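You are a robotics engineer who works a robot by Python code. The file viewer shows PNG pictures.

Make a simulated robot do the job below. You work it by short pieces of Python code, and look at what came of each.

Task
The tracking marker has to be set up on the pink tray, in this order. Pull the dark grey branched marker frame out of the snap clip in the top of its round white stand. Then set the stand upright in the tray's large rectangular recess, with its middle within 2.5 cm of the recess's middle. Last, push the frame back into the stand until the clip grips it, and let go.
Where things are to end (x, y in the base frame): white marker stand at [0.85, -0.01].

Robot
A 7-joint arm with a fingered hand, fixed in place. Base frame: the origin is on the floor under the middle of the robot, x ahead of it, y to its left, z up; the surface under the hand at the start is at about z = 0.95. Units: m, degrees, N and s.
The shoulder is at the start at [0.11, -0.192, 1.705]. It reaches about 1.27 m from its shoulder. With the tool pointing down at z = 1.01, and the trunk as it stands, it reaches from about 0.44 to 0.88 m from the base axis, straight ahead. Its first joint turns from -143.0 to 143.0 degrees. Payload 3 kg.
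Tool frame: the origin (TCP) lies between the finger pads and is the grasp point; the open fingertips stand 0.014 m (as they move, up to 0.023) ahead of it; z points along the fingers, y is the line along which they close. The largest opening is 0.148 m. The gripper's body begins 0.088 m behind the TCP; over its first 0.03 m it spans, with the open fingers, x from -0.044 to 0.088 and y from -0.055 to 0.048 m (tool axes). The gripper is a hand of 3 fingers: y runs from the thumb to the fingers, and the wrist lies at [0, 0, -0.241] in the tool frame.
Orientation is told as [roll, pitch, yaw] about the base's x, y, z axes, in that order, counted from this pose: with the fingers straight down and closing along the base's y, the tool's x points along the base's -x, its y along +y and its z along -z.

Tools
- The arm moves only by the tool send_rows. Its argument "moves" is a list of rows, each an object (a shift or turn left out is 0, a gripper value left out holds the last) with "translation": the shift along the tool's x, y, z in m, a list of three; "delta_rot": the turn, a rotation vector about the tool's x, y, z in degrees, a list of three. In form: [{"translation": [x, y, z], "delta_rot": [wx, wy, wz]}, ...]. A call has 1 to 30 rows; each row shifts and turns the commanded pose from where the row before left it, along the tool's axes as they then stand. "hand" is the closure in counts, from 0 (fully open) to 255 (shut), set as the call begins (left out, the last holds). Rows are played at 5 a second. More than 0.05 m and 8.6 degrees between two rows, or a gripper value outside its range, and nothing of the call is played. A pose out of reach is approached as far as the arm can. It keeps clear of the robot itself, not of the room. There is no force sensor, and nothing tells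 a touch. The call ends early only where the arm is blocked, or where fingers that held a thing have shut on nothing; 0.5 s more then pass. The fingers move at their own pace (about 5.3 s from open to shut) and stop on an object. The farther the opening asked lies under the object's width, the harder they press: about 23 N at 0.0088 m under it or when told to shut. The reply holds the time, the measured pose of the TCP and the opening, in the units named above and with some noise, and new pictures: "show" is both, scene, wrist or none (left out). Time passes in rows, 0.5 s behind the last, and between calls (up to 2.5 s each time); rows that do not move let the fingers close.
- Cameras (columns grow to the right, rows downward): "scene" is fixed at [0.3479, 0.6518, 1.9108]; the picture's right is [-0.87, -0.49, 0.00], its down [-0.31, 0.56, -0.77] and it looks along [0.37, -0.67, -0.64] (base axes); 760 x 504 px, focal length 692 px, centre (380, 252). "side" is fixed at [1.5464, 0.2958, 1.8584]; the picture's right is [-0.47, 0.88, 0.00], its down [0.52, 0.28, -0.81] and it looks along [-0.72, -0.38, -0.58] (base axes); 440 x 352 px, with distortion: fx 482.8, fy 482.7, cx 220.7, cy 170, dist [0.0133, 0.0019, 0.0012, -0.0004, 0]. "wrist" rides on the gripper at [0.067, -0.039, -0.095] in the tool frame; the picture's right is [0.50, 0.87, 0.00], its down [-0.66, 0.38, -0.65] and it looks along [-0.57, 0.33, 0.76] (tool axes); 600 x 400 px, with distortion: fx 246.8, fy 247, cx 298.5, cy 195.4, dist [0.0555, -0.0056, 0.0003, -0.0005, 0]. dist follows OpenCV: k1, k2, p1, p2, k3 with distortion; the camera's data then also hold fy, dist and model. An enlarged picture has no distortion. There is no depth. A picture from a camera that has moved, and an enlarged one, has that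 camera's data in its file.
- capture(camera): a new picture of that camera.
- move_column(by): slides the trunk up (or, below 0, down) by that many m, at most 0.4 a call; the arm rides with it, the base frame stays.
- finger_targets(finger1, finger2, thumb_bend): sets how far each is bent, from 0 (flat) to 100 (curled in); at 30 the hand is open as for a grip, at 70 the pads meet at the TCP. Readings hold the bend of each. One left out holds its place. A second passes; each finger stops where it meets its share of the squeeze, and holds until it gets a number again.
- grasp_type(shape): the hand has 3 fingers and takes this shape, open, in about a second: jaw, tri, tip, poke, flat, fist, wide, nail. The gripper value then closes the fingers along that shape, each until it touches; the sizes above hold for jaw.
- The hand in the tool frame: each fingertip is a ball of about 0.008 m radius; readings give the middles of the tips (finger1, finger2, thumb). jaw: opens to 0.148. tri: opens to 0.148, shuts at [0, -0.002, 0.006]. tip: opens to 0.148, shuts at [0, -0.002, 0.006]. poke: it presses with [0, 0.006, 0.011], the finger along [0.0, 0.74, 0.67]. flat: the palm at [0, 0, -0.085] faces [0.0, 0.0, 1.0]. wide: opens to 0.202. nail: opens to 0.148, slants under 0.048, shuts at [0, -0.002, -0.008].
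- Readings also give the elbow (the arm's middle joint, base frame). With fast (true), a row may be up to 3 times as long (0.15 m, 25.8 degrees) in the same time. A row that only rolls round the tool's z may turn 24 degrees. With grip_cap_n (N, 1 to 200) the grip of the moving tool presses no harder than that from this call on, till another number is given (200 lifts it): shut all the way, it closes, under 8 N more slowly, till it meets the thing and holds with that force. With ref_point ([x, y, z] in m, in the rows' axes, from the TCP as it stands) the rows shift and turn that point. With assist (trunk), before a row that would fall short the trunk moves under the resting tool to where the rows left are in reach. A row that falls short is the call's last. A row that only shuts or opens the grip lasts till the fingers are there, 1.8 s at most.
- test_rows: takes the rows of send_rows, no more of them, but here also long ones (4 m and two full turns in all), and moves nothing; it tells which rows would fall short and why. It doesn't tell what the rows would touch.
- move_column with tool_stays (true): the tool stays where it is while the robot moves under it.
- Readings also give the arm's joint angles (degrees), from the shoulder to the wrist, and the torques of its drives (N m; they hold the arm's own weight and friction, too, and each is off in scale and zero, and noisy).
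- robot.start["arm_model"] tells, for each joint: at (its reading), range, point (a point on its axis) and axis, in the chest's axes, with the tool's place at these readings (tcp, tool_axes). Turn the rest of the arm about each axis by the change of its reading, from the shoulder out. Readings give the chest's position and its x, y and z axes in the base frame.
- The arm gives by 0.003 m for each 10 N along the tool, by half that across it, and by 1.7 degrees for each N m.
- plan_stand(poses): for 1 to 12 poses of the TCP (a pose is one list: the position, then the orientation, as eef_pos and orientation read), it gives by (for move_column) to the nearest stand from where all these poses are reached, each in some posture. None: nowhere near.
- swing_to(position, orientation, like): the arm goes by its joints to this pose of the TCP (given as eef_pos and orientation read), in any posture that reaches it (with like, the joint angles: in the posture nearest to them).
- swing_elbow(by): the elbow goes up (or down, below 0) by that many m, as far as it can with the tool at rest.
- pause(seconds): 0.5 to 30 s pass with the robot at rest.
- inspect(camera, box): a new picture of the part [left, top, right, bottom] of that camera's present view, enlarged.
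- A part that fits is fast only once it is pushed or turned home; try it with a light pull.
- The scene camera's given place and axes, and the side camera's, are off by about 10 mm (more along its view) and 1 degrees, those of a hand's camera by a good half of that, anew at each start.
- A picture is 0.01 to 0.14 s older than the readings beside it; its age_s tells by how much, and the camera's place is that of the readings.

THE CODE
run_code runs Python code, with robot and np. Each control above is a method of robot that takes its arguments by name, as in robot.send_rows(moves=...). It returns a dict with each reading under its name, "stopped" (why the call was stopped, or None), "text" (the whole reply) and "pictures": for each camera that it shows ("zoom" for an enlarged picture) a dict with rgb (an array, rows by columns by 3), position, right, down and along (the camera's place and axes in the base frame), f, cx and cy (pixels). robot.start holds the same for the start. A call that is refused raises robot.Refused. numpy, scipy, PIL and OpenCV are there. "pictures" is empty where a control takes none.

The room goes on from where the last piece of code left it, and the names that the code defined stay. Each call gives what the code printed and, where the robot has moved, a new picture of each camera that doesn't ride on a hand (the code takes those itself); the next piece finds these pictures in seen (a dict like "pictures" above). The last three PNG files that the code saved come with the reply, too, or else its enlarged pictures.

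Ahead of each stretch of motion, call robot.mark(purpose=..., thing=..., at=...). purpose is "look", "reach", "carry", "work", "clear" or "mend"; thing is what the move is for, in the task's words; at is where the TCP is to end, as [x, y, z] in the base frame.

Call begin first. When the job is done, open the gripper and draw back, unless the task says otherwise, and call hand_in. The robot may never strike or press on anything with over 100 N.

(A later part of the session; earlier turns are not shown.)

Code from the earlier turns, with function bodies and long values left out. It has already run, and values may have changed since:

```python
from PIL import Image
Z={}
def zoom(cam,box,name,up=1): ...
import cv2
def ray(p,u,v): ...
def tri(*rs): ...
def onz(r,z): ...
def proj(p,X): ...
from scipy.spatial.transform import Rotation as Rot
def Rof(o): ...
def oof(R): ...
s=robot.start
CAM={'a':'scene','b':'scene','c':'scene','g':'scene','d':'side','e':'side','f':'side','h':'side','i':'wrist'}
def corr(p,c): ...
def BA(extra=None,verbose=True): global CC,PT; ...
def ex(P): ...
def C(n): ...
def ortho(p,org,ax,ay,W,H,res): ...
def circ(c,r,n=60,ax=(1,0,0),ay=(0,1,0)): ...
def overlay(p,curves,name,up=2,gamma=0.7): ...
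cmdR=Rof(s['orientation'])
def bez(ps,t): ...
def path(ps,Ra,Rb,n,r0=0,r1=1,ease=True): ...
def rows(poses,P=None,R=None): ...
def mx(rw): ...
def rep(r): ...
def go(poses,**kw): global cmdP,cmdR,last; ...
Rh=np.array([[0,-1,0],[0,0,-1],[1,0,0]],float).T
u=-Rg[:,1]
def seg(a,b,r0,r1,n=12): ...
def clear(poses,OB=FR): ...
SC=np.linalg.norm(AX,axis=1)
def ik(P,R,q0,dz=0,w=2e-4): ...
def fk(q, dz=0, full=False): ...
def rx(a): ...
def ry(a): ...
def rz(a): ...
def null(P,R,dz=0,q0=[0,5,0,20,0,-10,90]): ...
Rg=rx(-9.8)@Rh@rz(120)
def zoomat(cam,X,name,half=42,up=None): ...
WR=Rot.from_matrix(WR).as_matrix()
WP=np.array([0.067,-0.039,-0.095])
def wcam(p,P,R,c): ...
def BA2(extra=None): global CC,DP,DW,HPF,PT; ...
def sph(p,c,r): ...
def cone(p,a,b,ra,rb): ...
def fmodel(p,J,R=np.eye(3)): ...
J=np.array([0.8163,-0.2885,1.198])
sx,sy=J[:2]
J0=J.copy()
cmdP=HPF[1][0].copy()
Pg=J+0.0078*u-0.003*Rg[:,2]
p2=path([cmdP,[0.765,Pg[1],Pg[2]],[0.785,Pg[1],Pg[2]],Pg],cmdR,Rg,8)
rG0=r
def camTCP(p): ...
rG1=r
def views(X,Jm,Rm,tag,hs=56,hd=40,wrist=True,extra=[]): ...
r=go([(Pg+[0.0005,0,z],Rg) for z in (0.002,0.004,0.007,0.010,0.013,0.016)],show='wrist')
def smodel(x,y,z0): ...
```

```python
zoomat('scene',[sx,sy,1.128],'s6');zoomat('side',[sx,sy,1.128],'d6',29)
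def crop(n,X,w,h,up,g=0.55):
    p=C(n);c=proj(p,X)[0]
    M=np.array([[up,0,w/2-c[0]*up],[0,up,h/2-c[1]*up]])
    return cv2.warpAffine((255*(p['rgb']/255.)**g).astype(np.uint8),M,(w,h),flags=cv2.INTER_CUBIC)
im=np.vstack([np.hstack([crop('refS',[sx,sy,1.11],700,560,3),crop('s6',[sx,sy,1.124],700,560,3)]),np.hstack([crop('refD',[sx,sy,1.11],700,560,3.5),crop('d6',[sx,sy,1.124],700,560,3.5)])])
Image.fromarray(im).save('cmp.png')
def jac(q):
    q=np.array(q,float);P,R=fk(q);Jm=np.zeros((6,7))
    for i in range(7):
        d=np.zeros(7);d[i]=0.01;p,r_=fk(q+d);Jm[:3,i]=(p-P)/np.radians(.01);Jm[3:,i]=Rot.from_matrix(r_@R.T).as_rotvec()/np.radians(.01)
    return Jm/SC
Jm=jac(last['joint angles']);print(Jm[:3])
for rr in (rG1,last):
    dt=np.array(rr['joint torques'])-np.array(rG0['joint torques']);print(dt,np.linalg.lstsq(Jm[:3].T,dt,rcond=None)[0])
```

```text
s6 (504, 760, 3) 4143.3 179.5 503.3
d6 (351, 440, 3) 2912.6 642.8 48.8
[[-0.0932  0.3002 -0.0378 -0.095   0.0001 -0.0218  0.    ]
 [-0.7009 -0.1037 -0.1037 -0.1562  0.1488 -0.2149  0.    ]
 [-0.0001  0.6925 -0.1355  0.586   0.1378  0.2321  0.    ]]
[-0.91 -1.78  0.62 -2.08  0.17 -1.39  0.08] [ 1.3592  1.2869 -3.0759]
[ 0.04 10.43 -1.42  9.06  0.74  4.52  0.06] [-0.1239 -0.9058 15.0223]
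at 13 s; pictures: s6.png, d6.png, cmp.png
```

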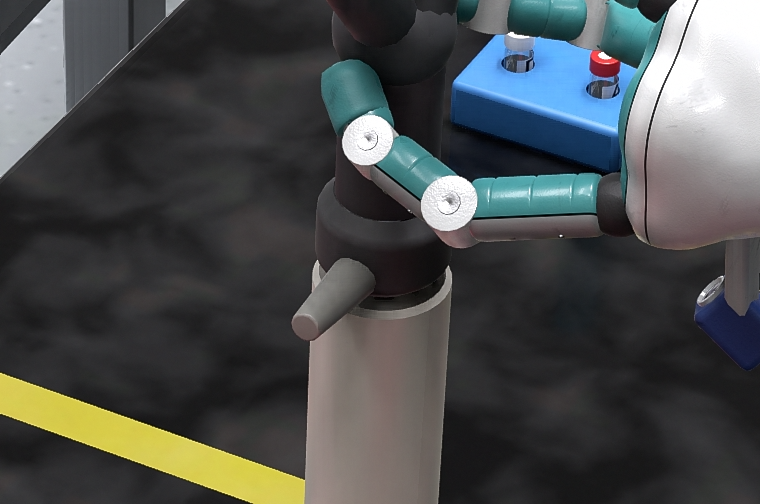

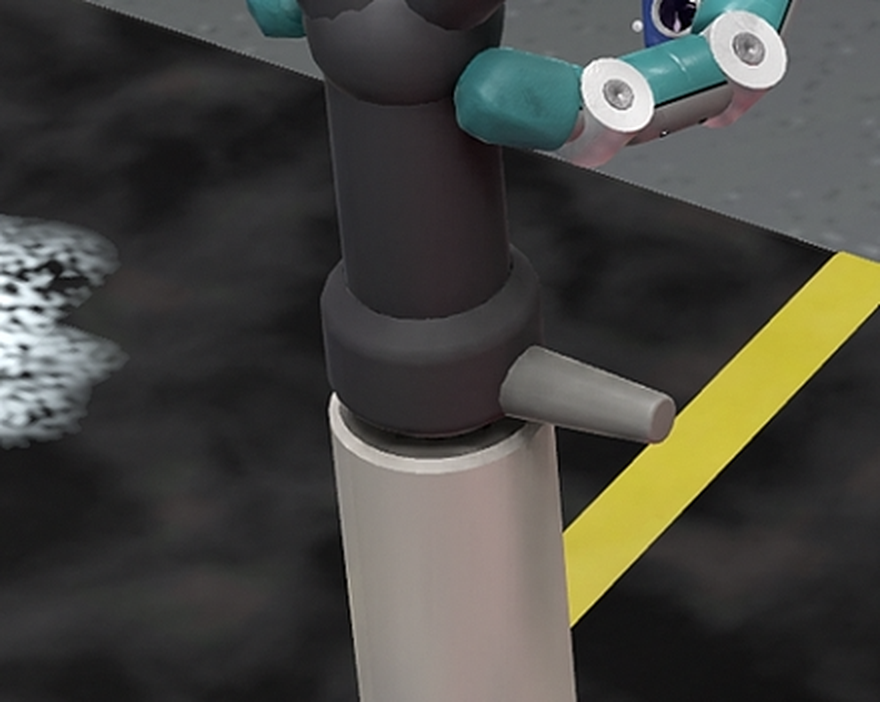

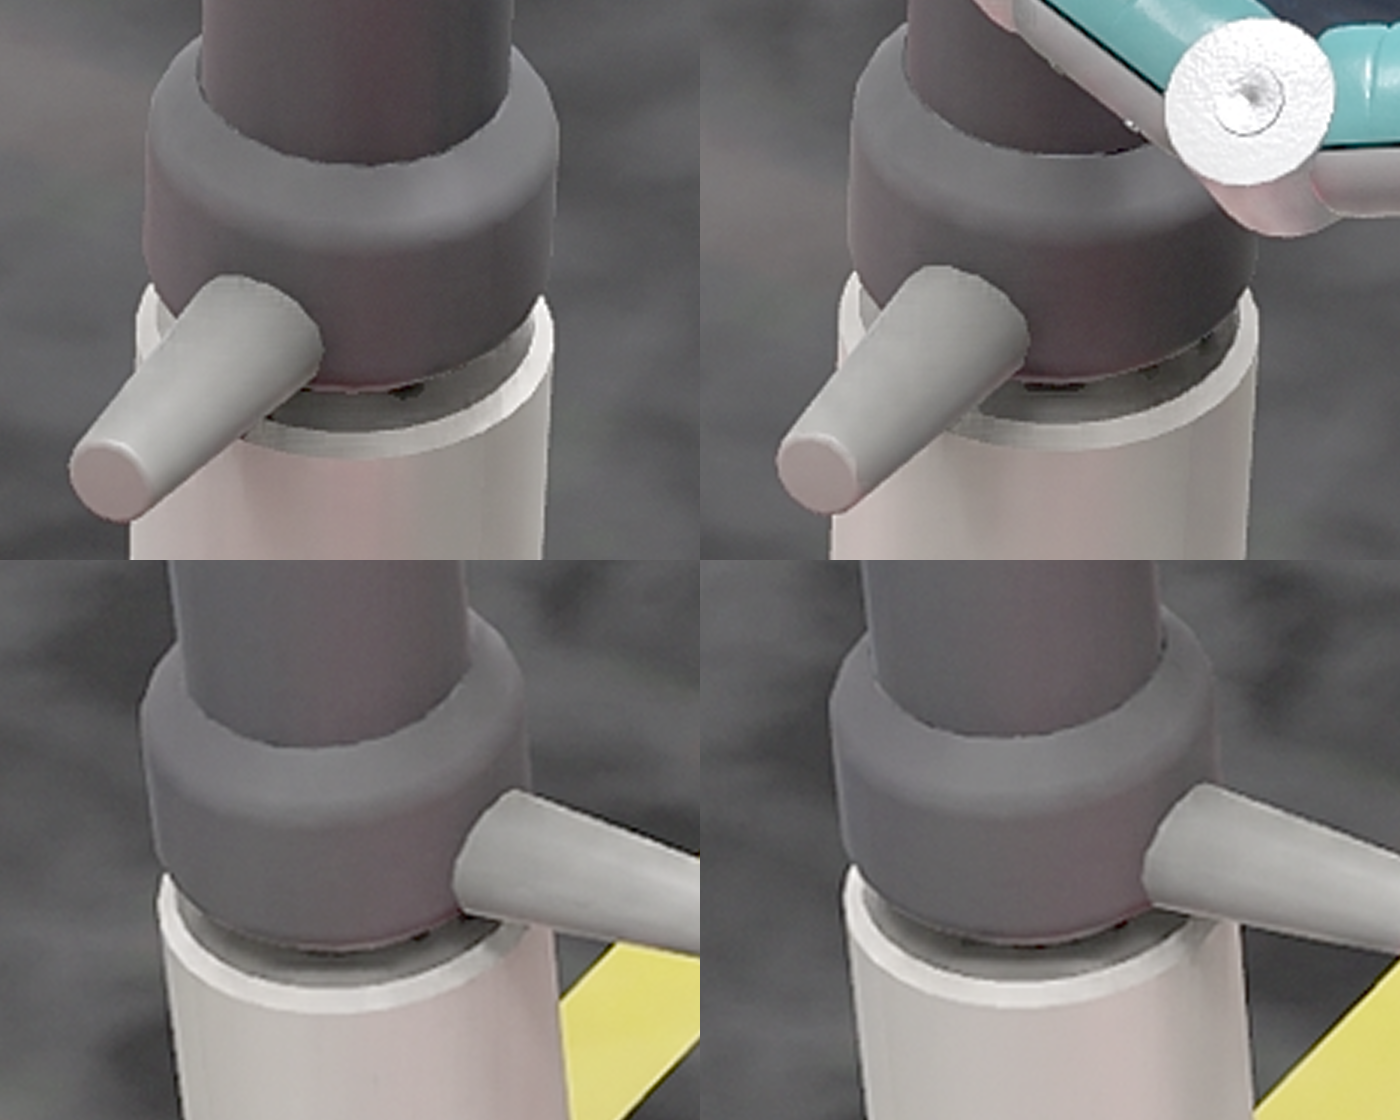

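```python
zoomat('scene',[sx,sy,0.99],'s7',42,1);zoomat('side',[sx,sy,0.99],'d7',29,2)
zoomat('scene',[sx,sy-0.01,1.31],'s8',50,1);zoomat('side',[sx,sy-0.01,1.31],'d8',34,2)
from scipy import ndimage as ndi
def track(n0,X0,n1,X1,rad=0.012,search=0.009):
    # template match round a 3D point, between two enlarged pictures of one camera
    res=0.0001
    def patch(n,X,h):
        p=C(n);N=int(2*h/res)+1
        return ortho(p,np.array(X)-h*(p['right']+p['down']),p['right'],p['down'],N,N,res).astype(np.float32)
    a=patch(n0,X0,rad);b=patch(n1,X1,rad+search)
    yy,xx=np.mgrid[:a.shape[0],:a.shape[1]];m=(((xx-rad/res)**2+(yy-rad/res)**2)<(rad/res)**2).astype(np.float32)
    sc=cv2.matchTemplate(b,a,cv2.TM_SQDIFF,mask=np.dstack([m]*3))
    i,j=np.unravel_index(np.argmin(sc),sc.shape);p=C(n1)
    Y=np.array(X1)+(j*res-search)*p['right']+(i*res-search)*p['down'];d=Y-p['position']
    return p['position'],d/np.linalg.norm(d)
dz=np.array([0,0,0.014])
A=[];B=[]
for k,(a0,a1,b0,b1,rad) in {'hole1':('a','s7','d','d7',.007),'hole2':('a','s7','d','d7',.007),'pegtip':('a','s6','d','d6',.005),'ballLo':('b','s8','e','d8',.016),'ballHi':('b','s8','e','d8',.016)}.items():
    X,e=tri(track(a0,PT[k],a1,PT[k]+dz,rad),track(b0,PT[k],b1,PT[k]+dz,rad));print(k,(X-PT[k])*1000,e);A.append(PT[k]);B.append(X)
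def rigid(A,B):
    A=np.array(A);B=np.array(B);R=Rot.align_vectors(B-B.mean(0),A-A.mean(0))[0].as_matrix();t=B.mean(0)-R@A.mean(0)
    return R,t,np.linalg.norm(A@R.T+t-B,axis=1)
Ra,ta,e=rigid(A,B);print(Rot.from_matrix(Ra).as_rotvec(degrees=True),(Ra@J0+ta-J0)*1000,e*1000)
```

```text
s7 (504, 760, 3) 4143.3 191.5 180.2
d7 (351, 440, 3) 2924.6 617.4 -205.9
s8 (504, 760, 3) 3484.7 181.2 901.3
d8 (351, 440, 3) 2488.9 638.1 402.0
hole1 [ 1.8251 -2.4425 14.6441] [0.0, 0.0]
hole2 [ 1.5465 -2.7841 13.8697] [0.0, 0.0]
pegtip [ 0.0318 -1.7229 13.417 ] [0.0, 0.0]
ballLo [-2.5148 -0.9758 12.7319] [0.0001, 0.0001]
ballHi [-1.8628  0.3007 14.8993] [0.0, 0.0]
[-0.4656 -0.7213  0.5424] [-0.8485 -1.0382 13.9984] [0.3165 0.3683 0.426  0.9279 0.4279]
at 13 s; pictures: d7.png, s8.png, d8.png
```

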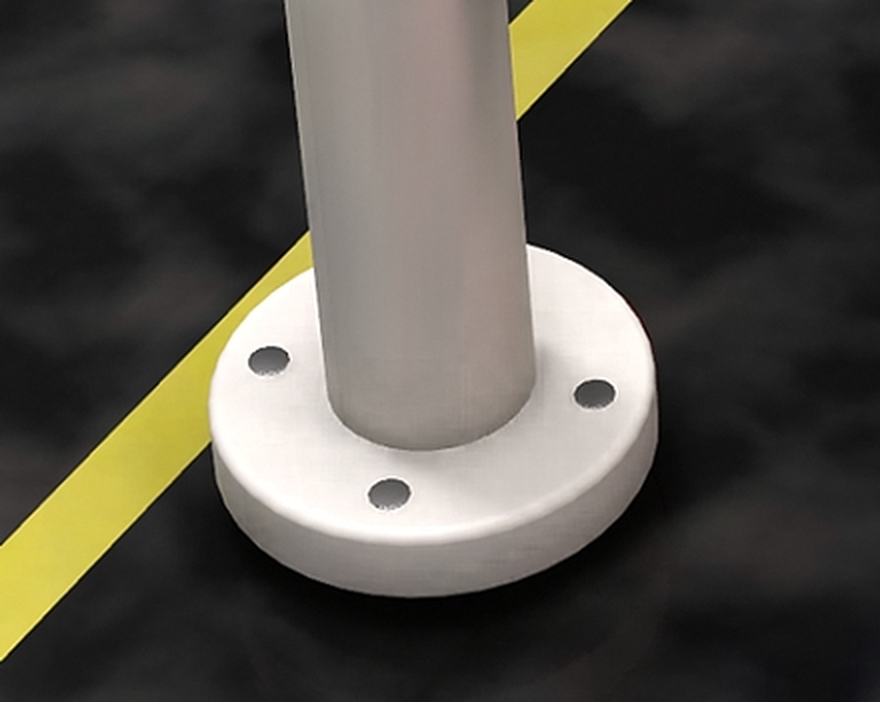

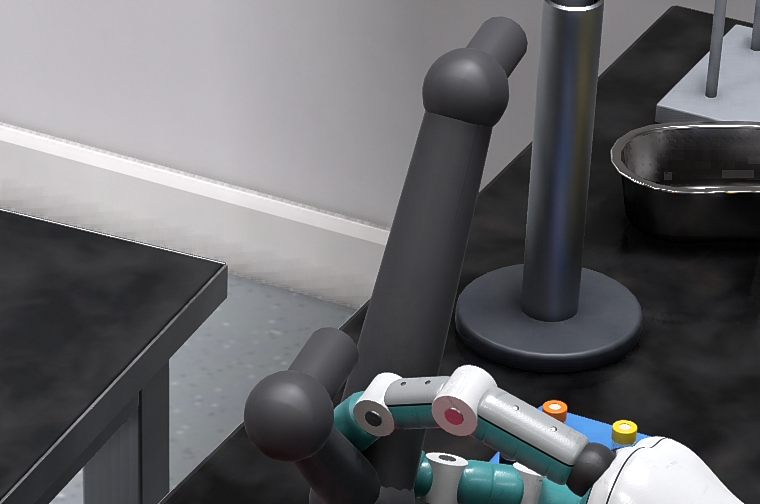

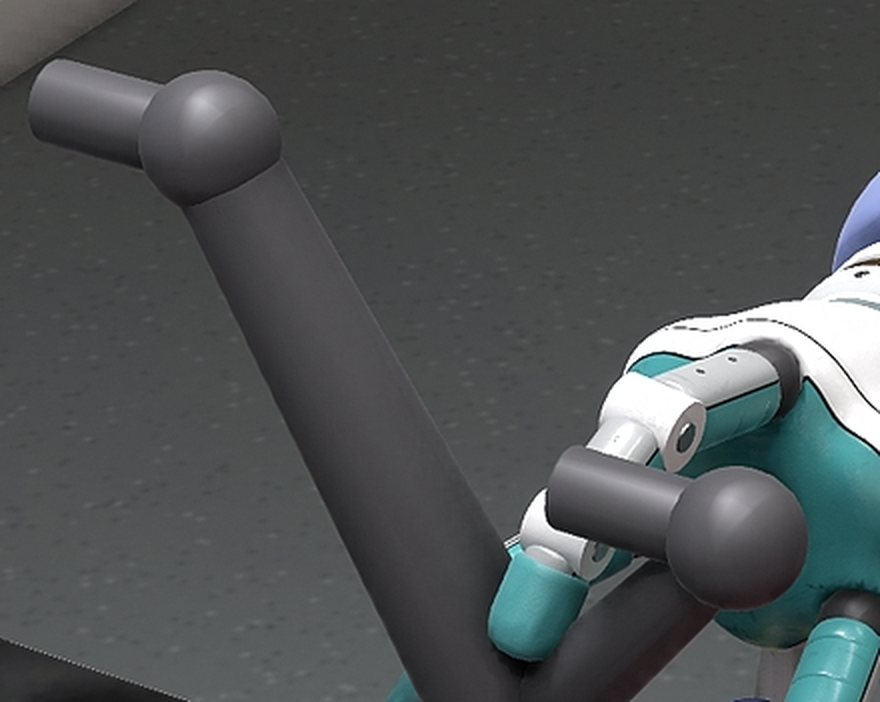

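```python
Rg2=Ra.T@Rg
Pb=Pg+[0.001,0.0005,-0.002]
print(robot.test_rows(moves=rows([(Pb,Rg2),(Pb+[0,0,.08],Rg2)]))['text'])
robot.mark(purpose='mend',thing='white marker stand',at=[float(a) for a in Pb])
r=go(path([cmdP,Pb],cmdR,Rg2,5,0,0.5))
def force(r,r0):
    Jm=jac(r['joint angles']);dt=np.array(r['joint torques'])-np.array(r0['joint torques']);return np.linalg.lstsq(Jm[:3].T,dt,rcond=None)[0]
print('force',force(r,rG0))
if not r['stopped']:
    robot.mark(purpose='work',thing='dark grey branched marker frame',at=[float(a) for a in Pb+[0,0,.08]])
    r=go([(Pb+[0,0,.08],Rg2)],fast=True,show='both');print('force',force(r,rG0))
    views([0.816,-0.288,1.11],J0+[0,0,.078],np.eye(3),'9',84,64,extra=smodel(sx,sy,0.951),wrist=False)
```

```text
every row is in reach
fingertips at the last pose, as now bent (base frame): [[0.818, -0.266, 1.265], [0.817, -0.282, 1.307], [0.817, -0.313, 1.273]]
stopped None
clock 14.6
eef_pos [0.8127, -0.2868, 1.2055]
orientation [88.9, -69.3, -89.4]
finger_gap 0.0418
bend [60.0, 61.0, 59.0]
fingertips [[0.0225, 0.0126, 0.0046], [-0.0208, 0.013, 0.0039], [0.0, -0.0289, 0.005]]
joint angles [18.6, -0.3, -7.9, 29.2, 31.2, -11.9, -112.4]
joint torques [0.65, 3.85, -2.86, -0.42, 0.41, -2.77, 0.14]
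err mm [-1.6    -0.1276  1.8138] deg [ 0.0314 -0.3349  0.1101]
force [-1.0007  0.7551 -9.5826]
stopped None
clock 15.3
eef_pos [0.8106, -0.2857, 1.2838]
orientation [87.3, -69.3, -88.1]
finger_gap 0.0415
bend [60.0, 62.0, 59.0]
fingertips [[0.0225, 0.0126, 0.0046], [-0.0208, 0.013, 0.0039], [0.0, -0.0289, 0.005]]
joint angles [18.0, 0.4, -13.8, 32.2, 18.8, -16.9, -110.2]
joint torques [-0.55, 19.72, -4.69, 11.52, 1.81, 5.28, -0.01]
err mm [-3.7     0.9724  0.1138] deg [ 0.0191  0.2304 -0.0867]
force [ 1.1086  0.2371 12.5904]
s9 (504, 760, 3) 2077.1 279.5 357.0
d9 (351, 440, 3) 1323.7 410.6 101.4
at 16 s; pictures: scene, side, s9.png, d9.png
```

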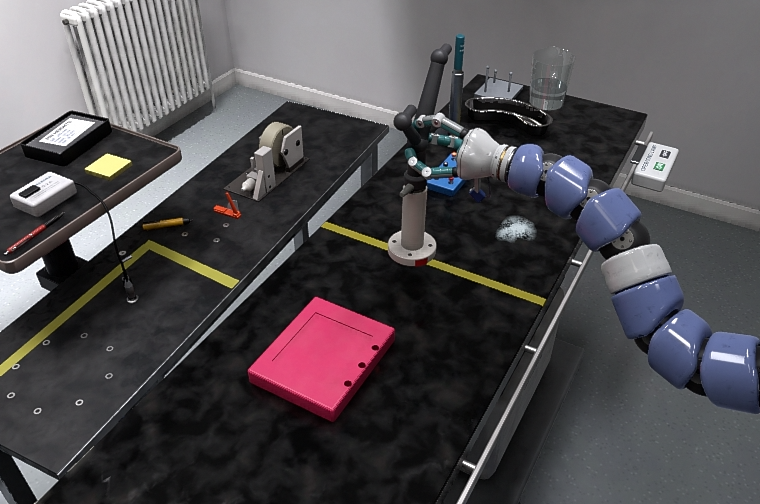

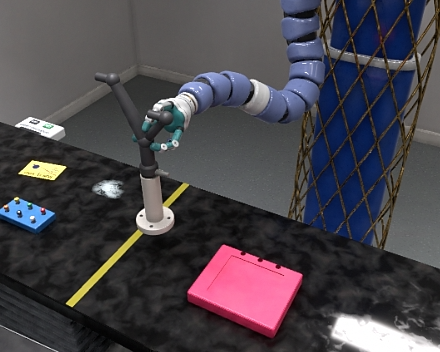

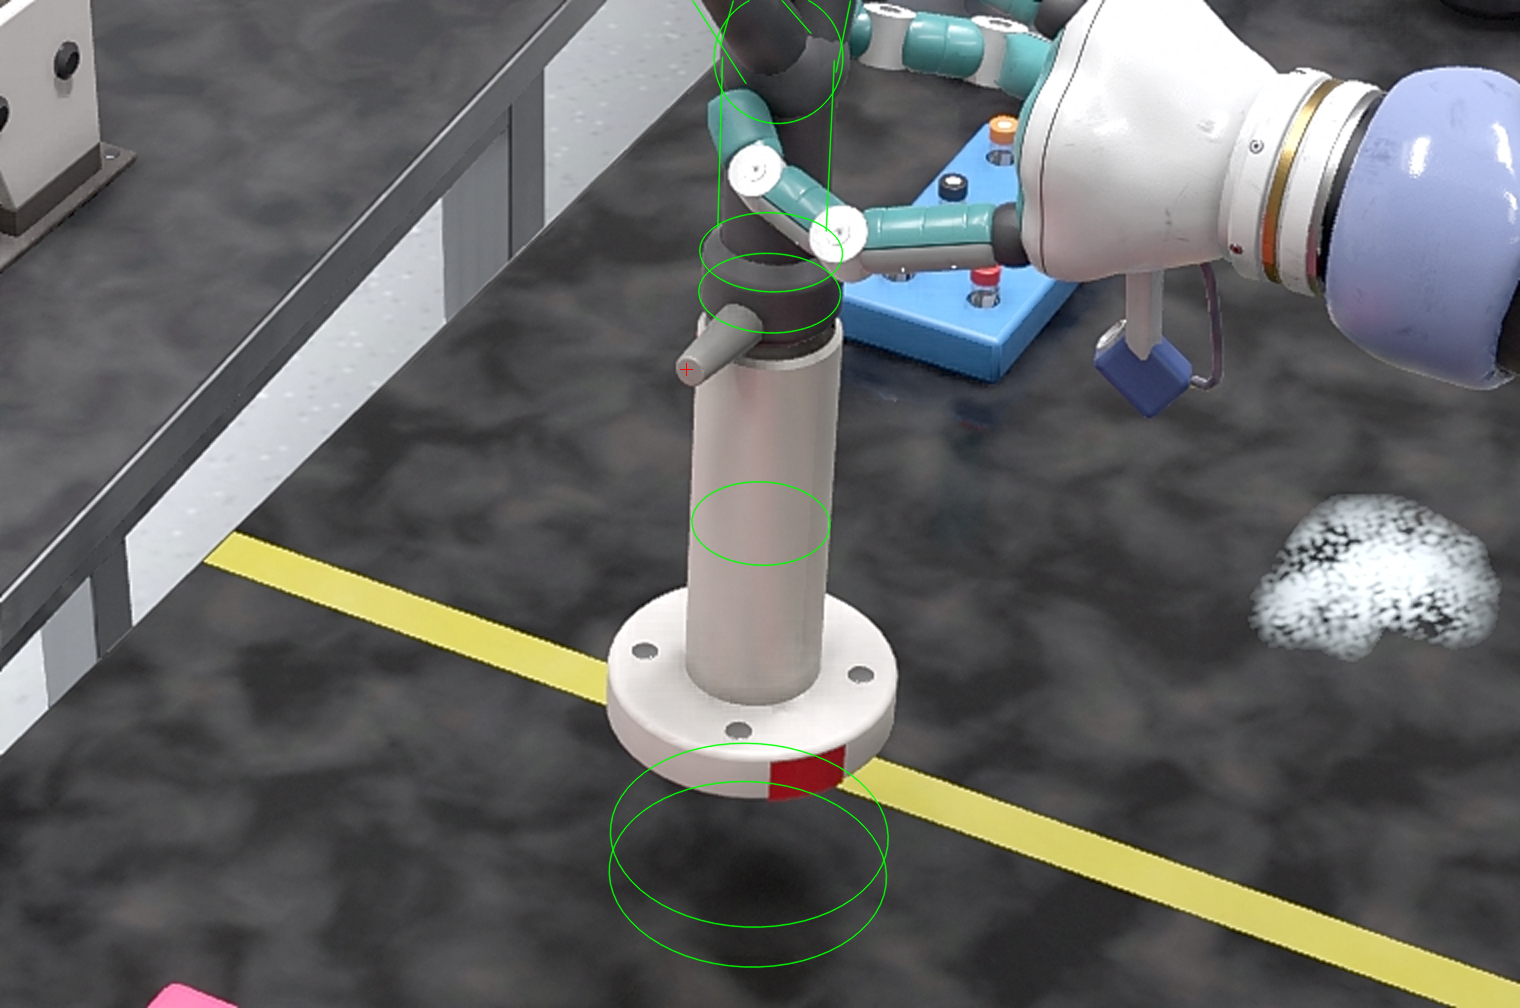

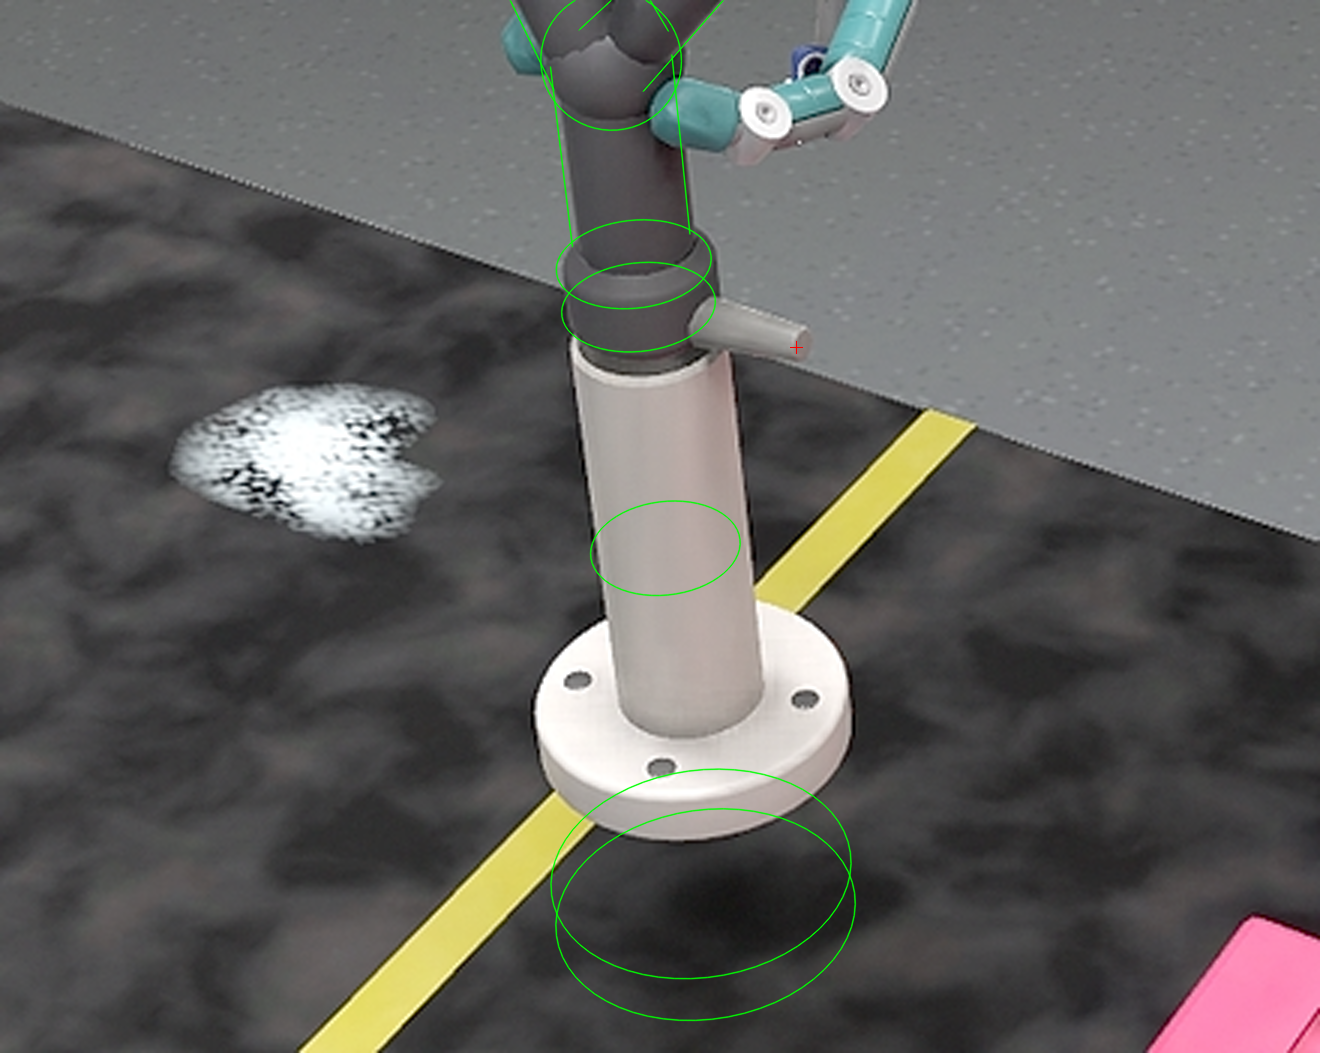

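```python
dz=np.array([-0.002,0.001,0.077])
zoomat('scene',np.array([sx,sy,0.98])+dz,'s11',42,1);zoomat('side',np.array([sx,sy,0.98])+dz,'d11',29,2)
zoomat('scene',np.array([sx,sy-0.01,1.30])+dz,'s12',54,1);zoomat('side',np.array([sx,sy-0.01,1.30])+dz,'d12',36,2)
zoomat('scene',np.array([sx,sy,1.114])+dz,'s10');zoomat('side',np.array([sx,sy,1.114])+dz,'d10',29)
for k,(a0,a1,b0,b1,rad) in {'hole1':('a','s11','d','d11',.007),'hole2':('a','s11','d','d11',.007),'pegtip':('a','s10','d','d10',.005),'ballLo':('b','s12','e','d12',.016),'ballHi':('b','s12','e','d12',.016)}.items():
    X,e=tri(track(a0,PT[k],a1,PT[k]+dz,rad),track(b0,PT[k],b1,PT[k]+dz,rad));print(k,(X-PT[k])*1000,e)
def rect(n,X,w=0.06,h=0.05,res=0.00009,g=0.55):
    p=C(n);im=ortho(p,np.array(X)-w/2*p['right']-h/2*p['down'],p['right'],p['down'],int(w/res),int(h/res),res)
    return (255*(im/255.)**g).astype(np.uint8)
X=np.array([sx,sy,1.11])
Image.fromarray(np.vstack([np.hstack([rect('refS',X),rect('s10',X+dz)]),np.hstack([rect('refD',X),rect('d10',X+dz)])])).save('cmp.png')
```

```text
s11 (504, 760, 3) 4154.2 182.0 330.0
d11 (351, 440, 3) 2912.6 624.8 -83.8
s12 (504, 760, 3) 3228.2 186.5 1016.7
d12 (351, 440, 3) 2353.8 627.5 526.4
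s10 (504, 760, 3) 4143.3 167.6 664.9
d10 (351, 440, 3) 2920.3 653.3 175.3
hole1 [-1.3107  3.2812 77.8441] [0.0, 0.0]
hole2 [-1.3416  3.2021 77.9927] [0.0, 0.0]
pegtip [-1.8312  1.0341 78.21  ] [0.0001, 0.0001]
ballLo [-3.1425 -1.9378 78.0273] [0.0002, 0.0002]
ballHi [-2.3705 -2.0777 77.0899] [0.0001, 0.0001]
at 16 s; pictures: s10.png, d10.png, cmp.png
```

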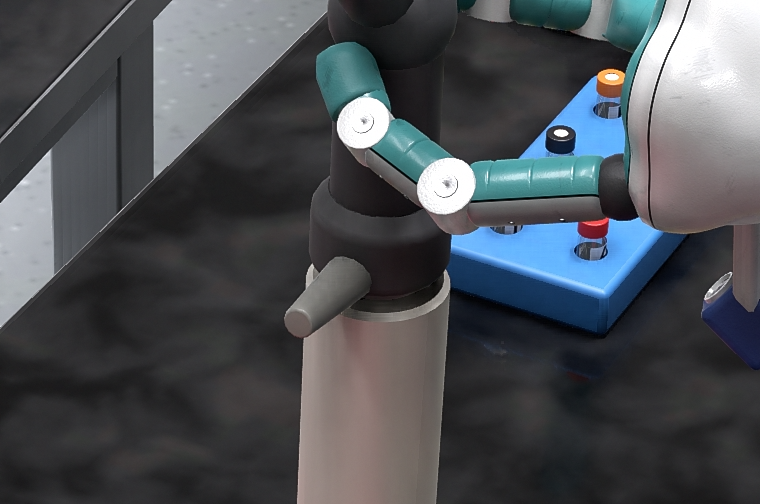

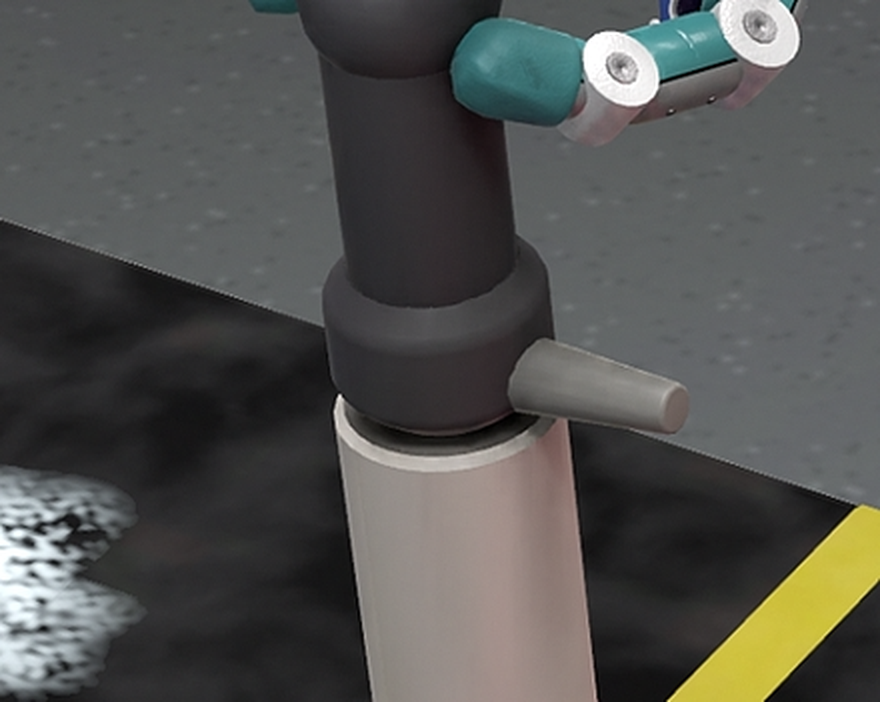

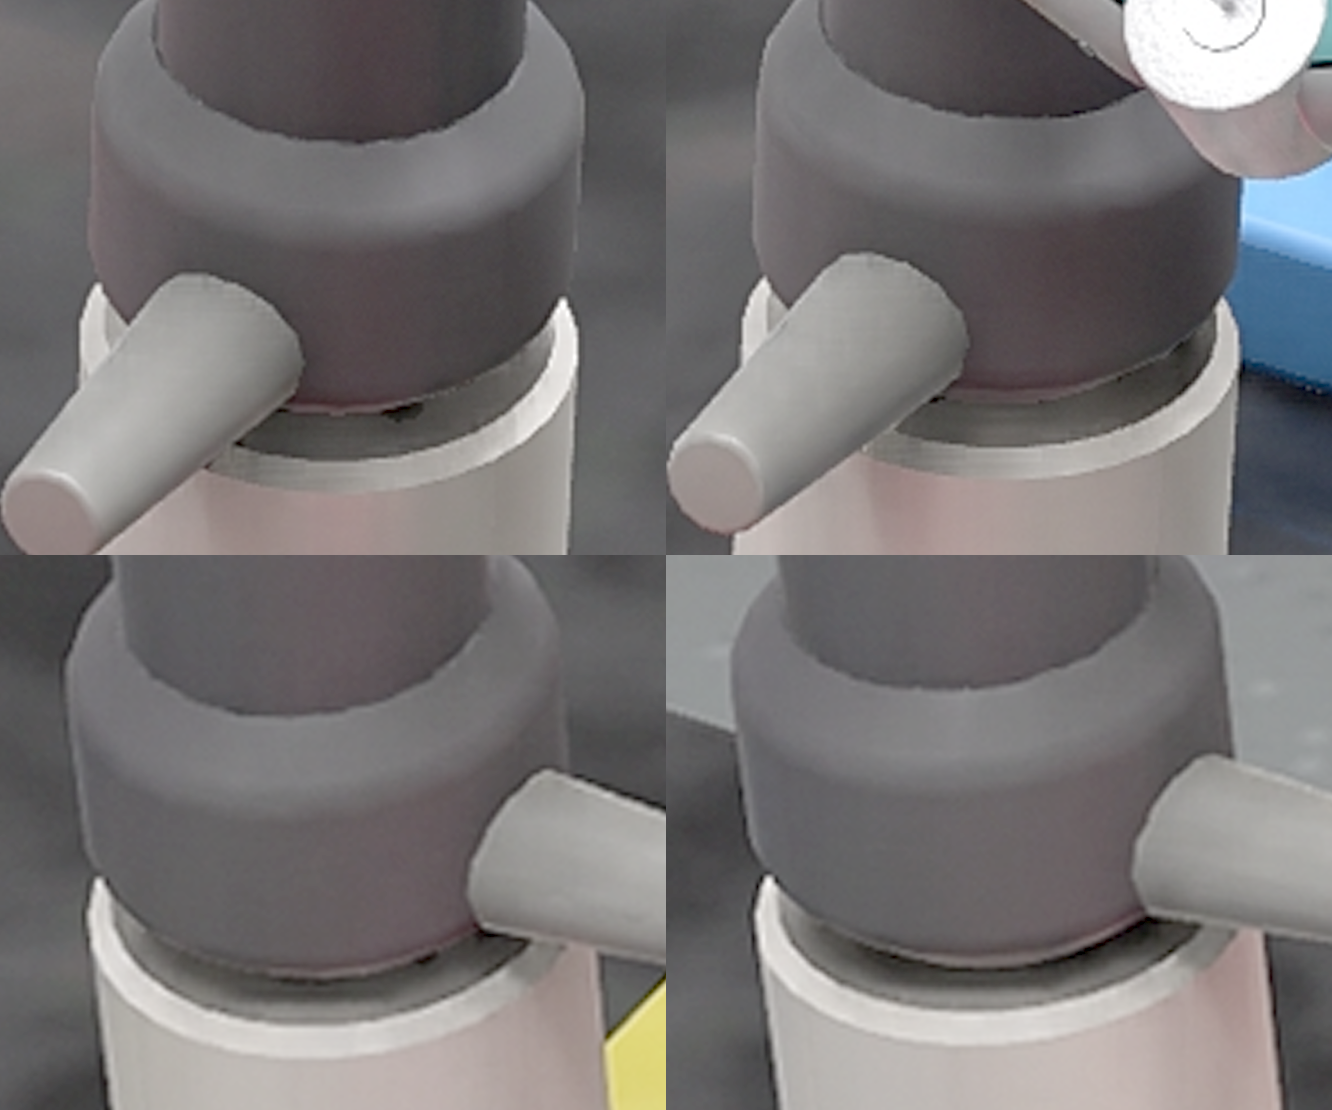

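```python
Rg3=rx(-0.8)@ry(0.2)@Rg2
for dx in (0,0.02):
    Pb2=Pb+[dx,0,-0.0015]
    print(robot.test_rows(moves=rows(path([cmdP,Pb2],cmdR,Rg3,8)+[(Pb2+[0,0,.149],Rg3)]))['text'])
    q=np.array(last['joint angles']);q1,e=ik(Pb2,Rg3,q);q2,e2=ik(Pb2+[0,0,.149],Rg3,q1);print(q1,q2,e2)
try: print(robot.test_rows(moves=rows([(cmdP-[0,0,.075],cmdR),(cmdP+[0,0,.074],cmdR)]),fast=True)['text'])
except Exception as e: print('x',e)
print(last['text'])
```

```text
every row is in reach
fingertips at the last pose, as now bent (base frame): [[0.818, -0.267, 1.334], [0.817, -0.283, 1.375], [0.817, -0.313, 1.341]]
[  20.7678   -0.2574  -10.5562   28.862    31.9551  -12.4981 -119.1435] [  15.7223    2.1634  -13.3876   33.9471   11.9367  -19.8993 -103.4707] 8.993131801855423e-05
every row is in reach
fingertips at the last pose, as now bent (base frame): [[0.837, -0.267, 1.334], [0.837, -0.283, 1.375], [0.837, -0.313, 1.341]]
[  20.8281    0.6524  -10.6082   27.9353   31.3667  -12.0329 -118.9914] [  16.2867    2.9648  -13.7145   32.9342   11.2887  -19.3564 -103.8241] 8.831242648675674e-05
every row is in reach
fingertips at the last pose, as now bent (base frame): [[0.818, -0.267, 1.34], [0.817, -0.283, 1.381], [0.817, -0.313, 1.347]]
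clock: 15.3
eef_pos: [0.8106, -0.2857, 1.2838]
orientation: [87.3, -69.3, -88.1]
finger_gap: 0.0415
shape: jaw
bend: [60.0, 62.0, 59.0]
fingertips: [[0.0225, 0.0126, 0.0046], [-0.0208, 0.013, 0.0039], [0.0, -0.0289, 0.005]]
joint angles: [18.0, 0.4, -13.8, 32.2, 18.8, -16.9, -110.2]
joint torques: [-0.55, 19.72, -4.69, 11.52, 1.81, 5.28, -0.01]
elbow: [0.3324, -0.1625, 1.1562]
joints allow a turn about the tool's z of: [320.0, -170.0]
trunk travel left (down, up): [-0.823, 0.067]
chest position: [0.002, -0.0027, 1.6194]
chest axes: [[1.0, 0.0, -0.0014], [0.0, 1.0, 0.0015], [0.0014, -0.0015, 1.0]]
at 16 s; pictures: scene, side
```

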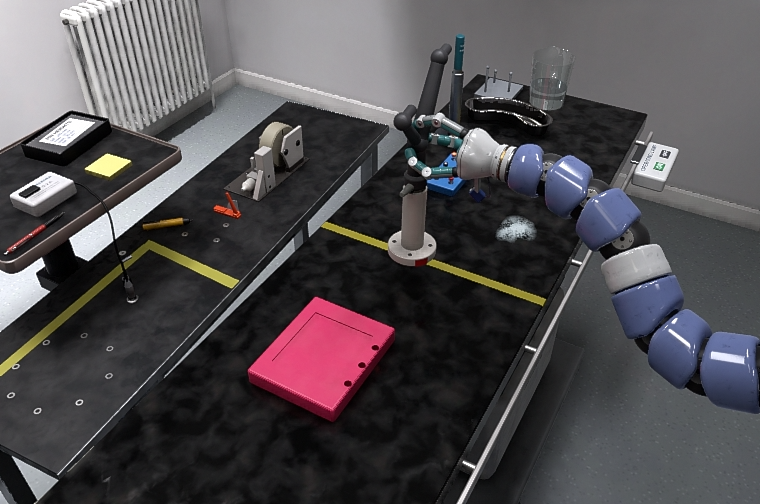

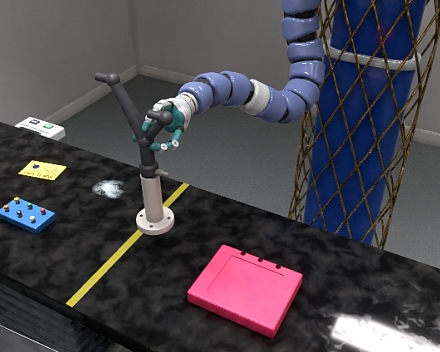

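```python
Pb2=Pb+[0.002,0,-0.0015]
robot.mark(purpose='mend',thing='white marker stand',at=[float(a) for a in Pb2])
r=go(path([cmdP,Pb2+[0,0,.012]],cmdR,Rg3,5,0,0.8)+[(Pb2+[0,0,z],Rg3) for z in (.007,.003,0)])
print('force',force(r,rG0))
if not r['stopped']:
    robot.mark(purpose='work',thing='dark grey branched marker frame',at=[float(a) for a in Pb2+[0,0,.149]])
    r=go([(Pb2+[0,0,.149],Rg3)],fast=True,show='both');print('force',force(r,rG0))
    views([0.816,-0.288,1.15],J0+[0,0,.145],np.eye(3),'13',100,76,extra=smodel(sx,sy,0.951),wrist=False)
```

```text
stopped None
clock 17.6
eef_pos [0.8132, -0.2866, 1.2061]
orientation [88.2, -70.1, -89.0]
finger_gap 0.0412
bend [61.0, 61.0, 58.0]
fingertips [[0.0225, 0.0126, 0.0046], [-0.0222, 0.0121, 0.0051], [0.0, -0.0289, 0.005]]
joint angles [18.6, -0.2, -8.0, 29.1, 30.6, -11.8, -112.8]
joint torques [0.64, -1.11, -1.15, -7.88, -0.3, -5.25, 0.14]
err mm [-3.1     0.0724  3.9138] deg [ 0.0274 -0.3035 -0.1407]
force [  7.8689  -0.3151 -20.9352]
stopped None
clock 19.1
eef_pos [0.8142, -0.2853, 1.3512]
orientation [87.1, -69.8, -87.9]
finger_gap 0.0413
bend [61.0, 61.0, 58.0]
fingertips [[0.0233, 0.0124, 0.0046], [-0.0222, 0.0121, 0.0051], [0.0, -0.0289, 0.005]]
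joint angles [15.2, 2.1, -13.7, 34.2, 11.1, -20.1, -103.4]
joint torques [-0.68, 21.92, -2.73, 11.87, 1.64, 6.05, -0.03]
err mm [-2.1     1.3724  0.0138] deg [ 0.3167  0.0819 -0.0749]
force [ 4.6514 -0.4817 14.6286]
s13 (504, 760, 3) 1742.4 294.4 382.9
d13 (351, 440, 3) 1114.5 382.7 143.1
at 19 s; pictures: scene, side, s13.png, d13.png
```

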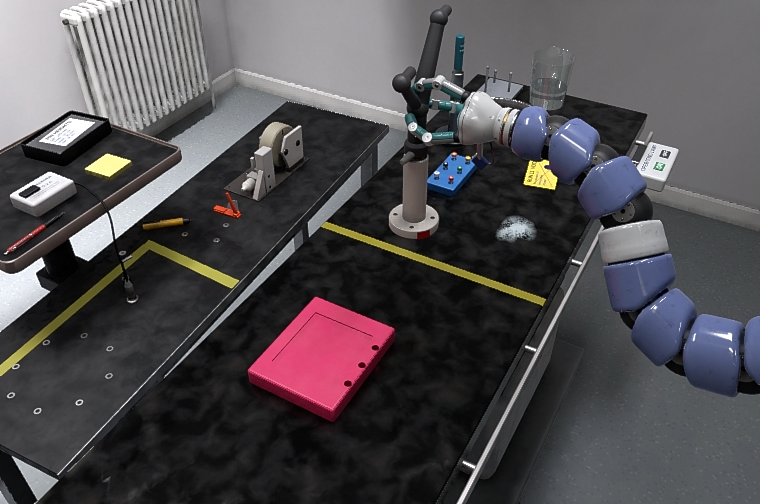

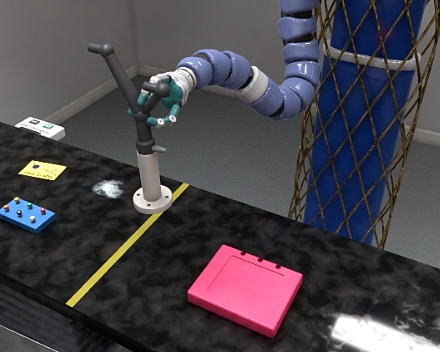

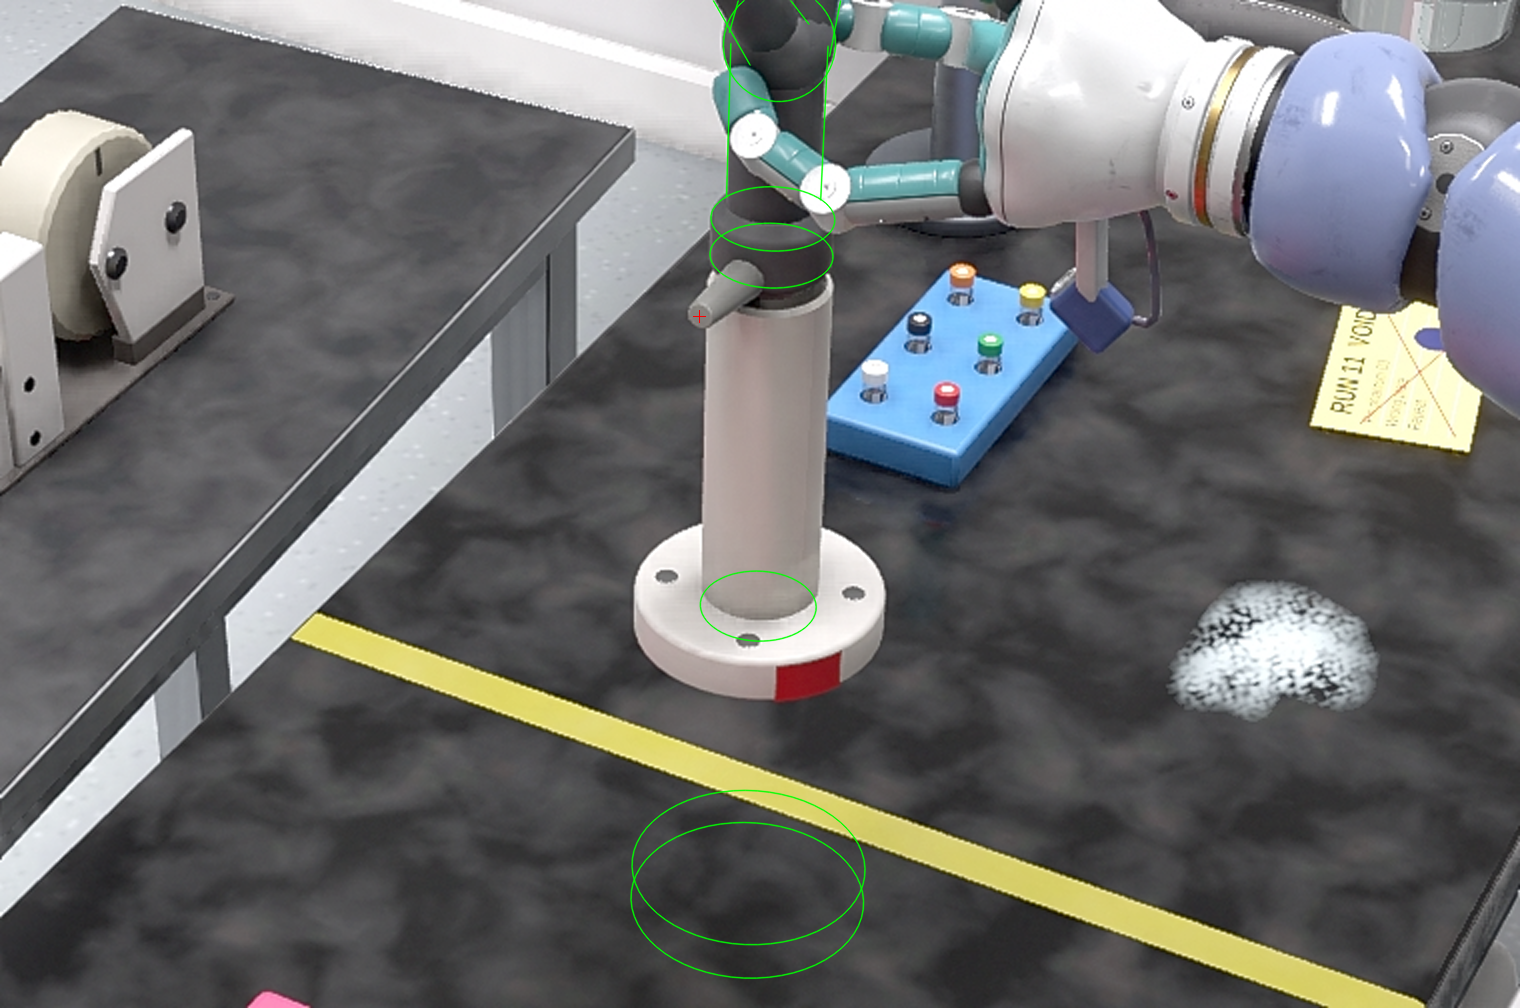

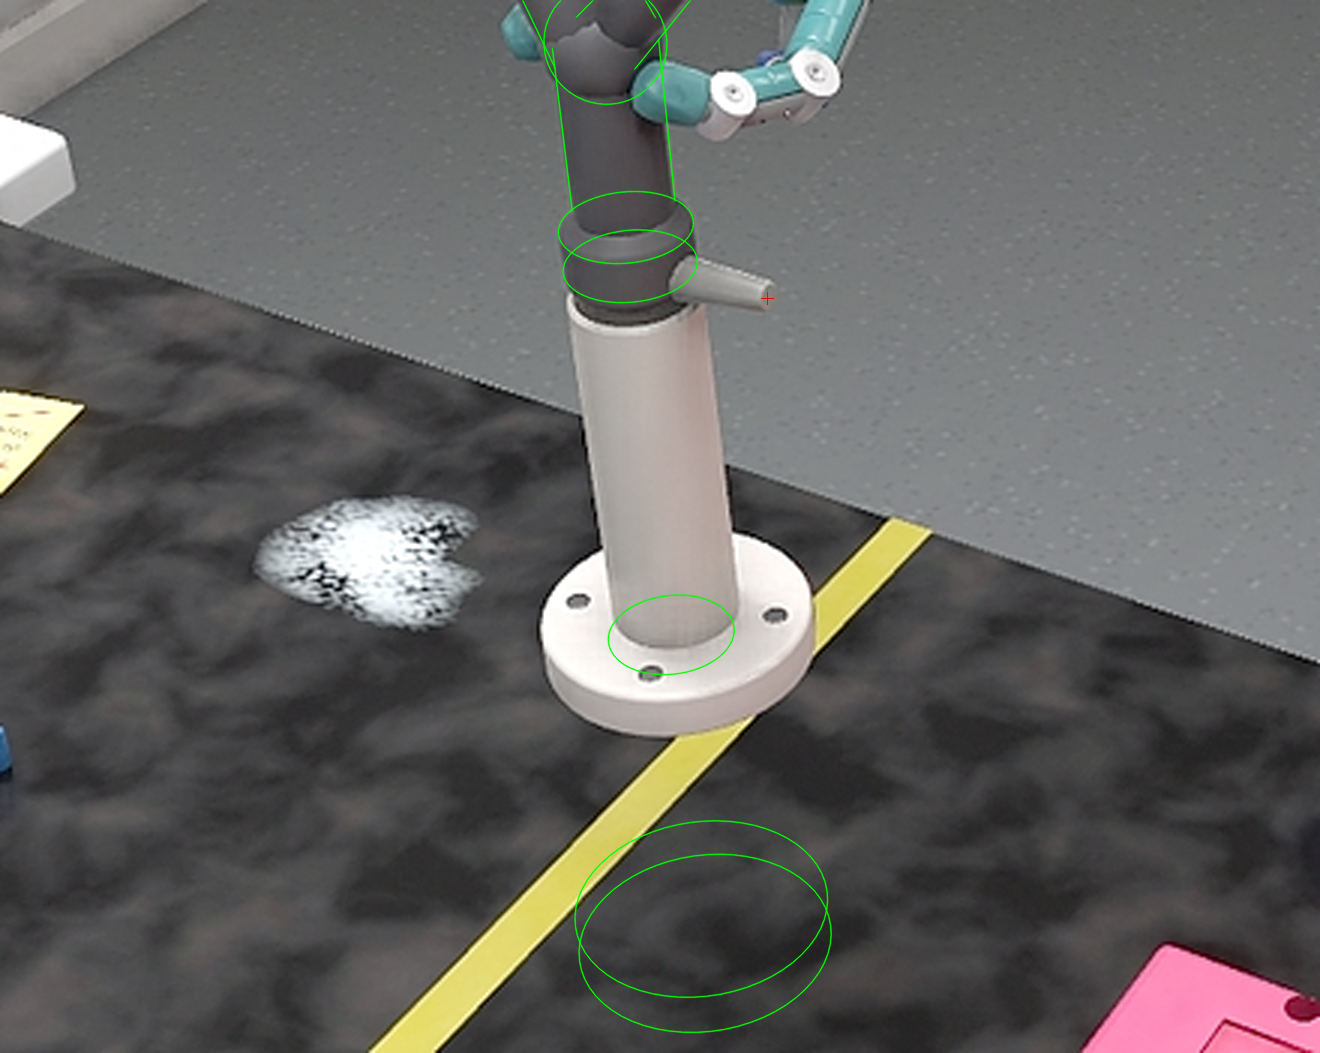

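```python
dz=np.array([0.0,0.001,0.144])
zoomat('scene',np.array([sx,sy,0.98])+dz,'s11',42,1);zoomat('side',np.array([sx,sy,0.98])+dz,'d11',29,2)
zoomat('scene',np.array([sx,sy-0.01,1.30])+dz,'s12',58,1);zoomat('side',np.array([sx,sy-0.01,1.30])+dz,'d12',38,2)
zoomat('scene',np.array([sx,sy,1.114])+dz,'s10');zoomat('side',np.array([sx,sy,1.114])+dz,'d10',29)
A=[];B=[]
for k,(a0,a1,b0,b1,rad) in {'hole1':('a','s11','d','d11',.007),'hole2':('a','s11','d','d11',.007),'pegtip':('a','s10','d','d10',.005),'ballLo':('b','s12','e','d12',.016),'ballHi':('b','s12','e','d12',.016)}.items():
    X,e=tri(track(a0,PT[k],a1,PT[k]+dz,rad),track(b0,PT[k],b1,PT[k]+dz,rad));print(k,(X-PT[k])*1000,e);A.append(PT[k]);B.append(X)
Ra,ta,e=rigid(A,B);print(Rot.from_matrix(Ra).as_rotvec(degrees=True),(Ra@J0+ta-J0)*1000,e*1000)
X=Ra@np.array([sx,sy,1.11])+ta
ims=[]
for n in ('s10','d10'):
    im=rect(n,X,0.06,0.07).copy();p=C(n)
    v=X-p['position'];lat=np.cross(v,[0,0,1]);lat/=np.linalg.norm(lat)
    for z in np.arange(1.095,1.146,0.005):
        for sg in (-1,1):
            Y=Ra@np.array([sx,sy,z])+ta+sg*0.024*lat;d=Y-p['position'];Y=p['position']+d*(v@p['along'])/(d@p['along'])
            c=(int(((Y-X)@p['right']+.03)/.00009),int(((Y-X)@p['down']+.035)/.00009));cv2.circle(im,c,2,(0,255,0),-1)
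            if sg<0: cv2.putText(im,'%.3f'%z,(c[0]-56,c[1]+4),0,.5,(255,255,0))
    ims.append(im)
Image.fromarray(np.hstack(ims)).save('cmp.png')
Jnow=Ra@J0+ta
def place_assembly(Jt,yaw):
    D_=rz(yaw)@Ra.T
    return Jt+D_@(cmdP-Jnow)-[0,0,0.002],D_@cmdR
J1=np.array([sx,-0.27,J0[2]])
Rz0=Rh@rz(90) 
print(Rz0@np.array(s['fingertips']).T,(Rh@rz(-90))@np.array(s['fingertips']).T)
Pd,Rd=place_assembly(J1,-20);print(Pd,Pb2)
Rzz=rz(20)@rx(-30)@Rh@rz(120);print(Rzz)
seq=path([cmdP,Pd+[0,0,.012]],cmdR,Rd,8,0,.8)+[(Pd,Rd),(Pd-0.04*Rd[:,2],Rd)]
Pz=np.array([sx,-0.27,1.147])
seq+=path([seq[-1][0],Pz-0.045*Rzz[:,2]],Rd,Rzz,8)+[(Pz,Rzz),(Pz+[0,0,.06],Rzz)]
print(robot.test_rows(moves=rows(seq))['text'])
```

```text
s11 (504, 760, 3) 4154.2 182.0 492.0
d11 (351, 440, 3) 2916.2 640.4 36.6
s12 (504, 760, 3) 3006.8 199.8 1094.4
d12 (351, 440, 3) 2227.7 621.6 641.2
s10 (504, 760, 3) 4143.3 167.6 856.4
d10 (351, 440, 3) 2920.3 671.4 314.4
hole1 [ -2.2931   2.4018 144.3977] [0.0001, 0.0001]
hole2 [ -2.4098   2.0927 145.2058] [0.0001, 0.0001]
pegtip [ -0.4598  -0.1069 145.1785] [0.0001, 0.0001]
ballLo [  0.6497  -2.7545 145.2717] [0.0002, 0.0002]
ballHi [  2.8047  -2.7636 144.6689] [0.0002, 0.0002]
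[0.7859 0.6632 0.5282] [  0.5922  -1.1637 144.7322] [0.2413 0.3166 0.4729 0.708  0.94  ]
[[ 0.0061  0.0063  0.0062]
 [ 0.0408  0.0412 -0.0819]
 [-0.0711  0.0707  0.0002]] [[ 0.0061  0.0063  0.0062]
 [-0.0408 -0.0412  0.0819]
 [ 0.0711 -0.0707 -0.0002]]
[ 0.8167 -0.2668  1.2044] [ 0.8163 -0.2867  1.2022]
[[ 0.     -0.342   0.9397]
 [-0.      0.9397  0.342 ]
 [-1.     -0.      0.    ]]
every row is in reach
fingertips at the last pose, as now bent (base frame): [[0.815, -0.257, 1.184], [0.815, -0.257, 1.229], [0.829, -0.294, 1.207]]
at 19 s; pictures: scene, side, s10.png, d10.png, cmp.png
```

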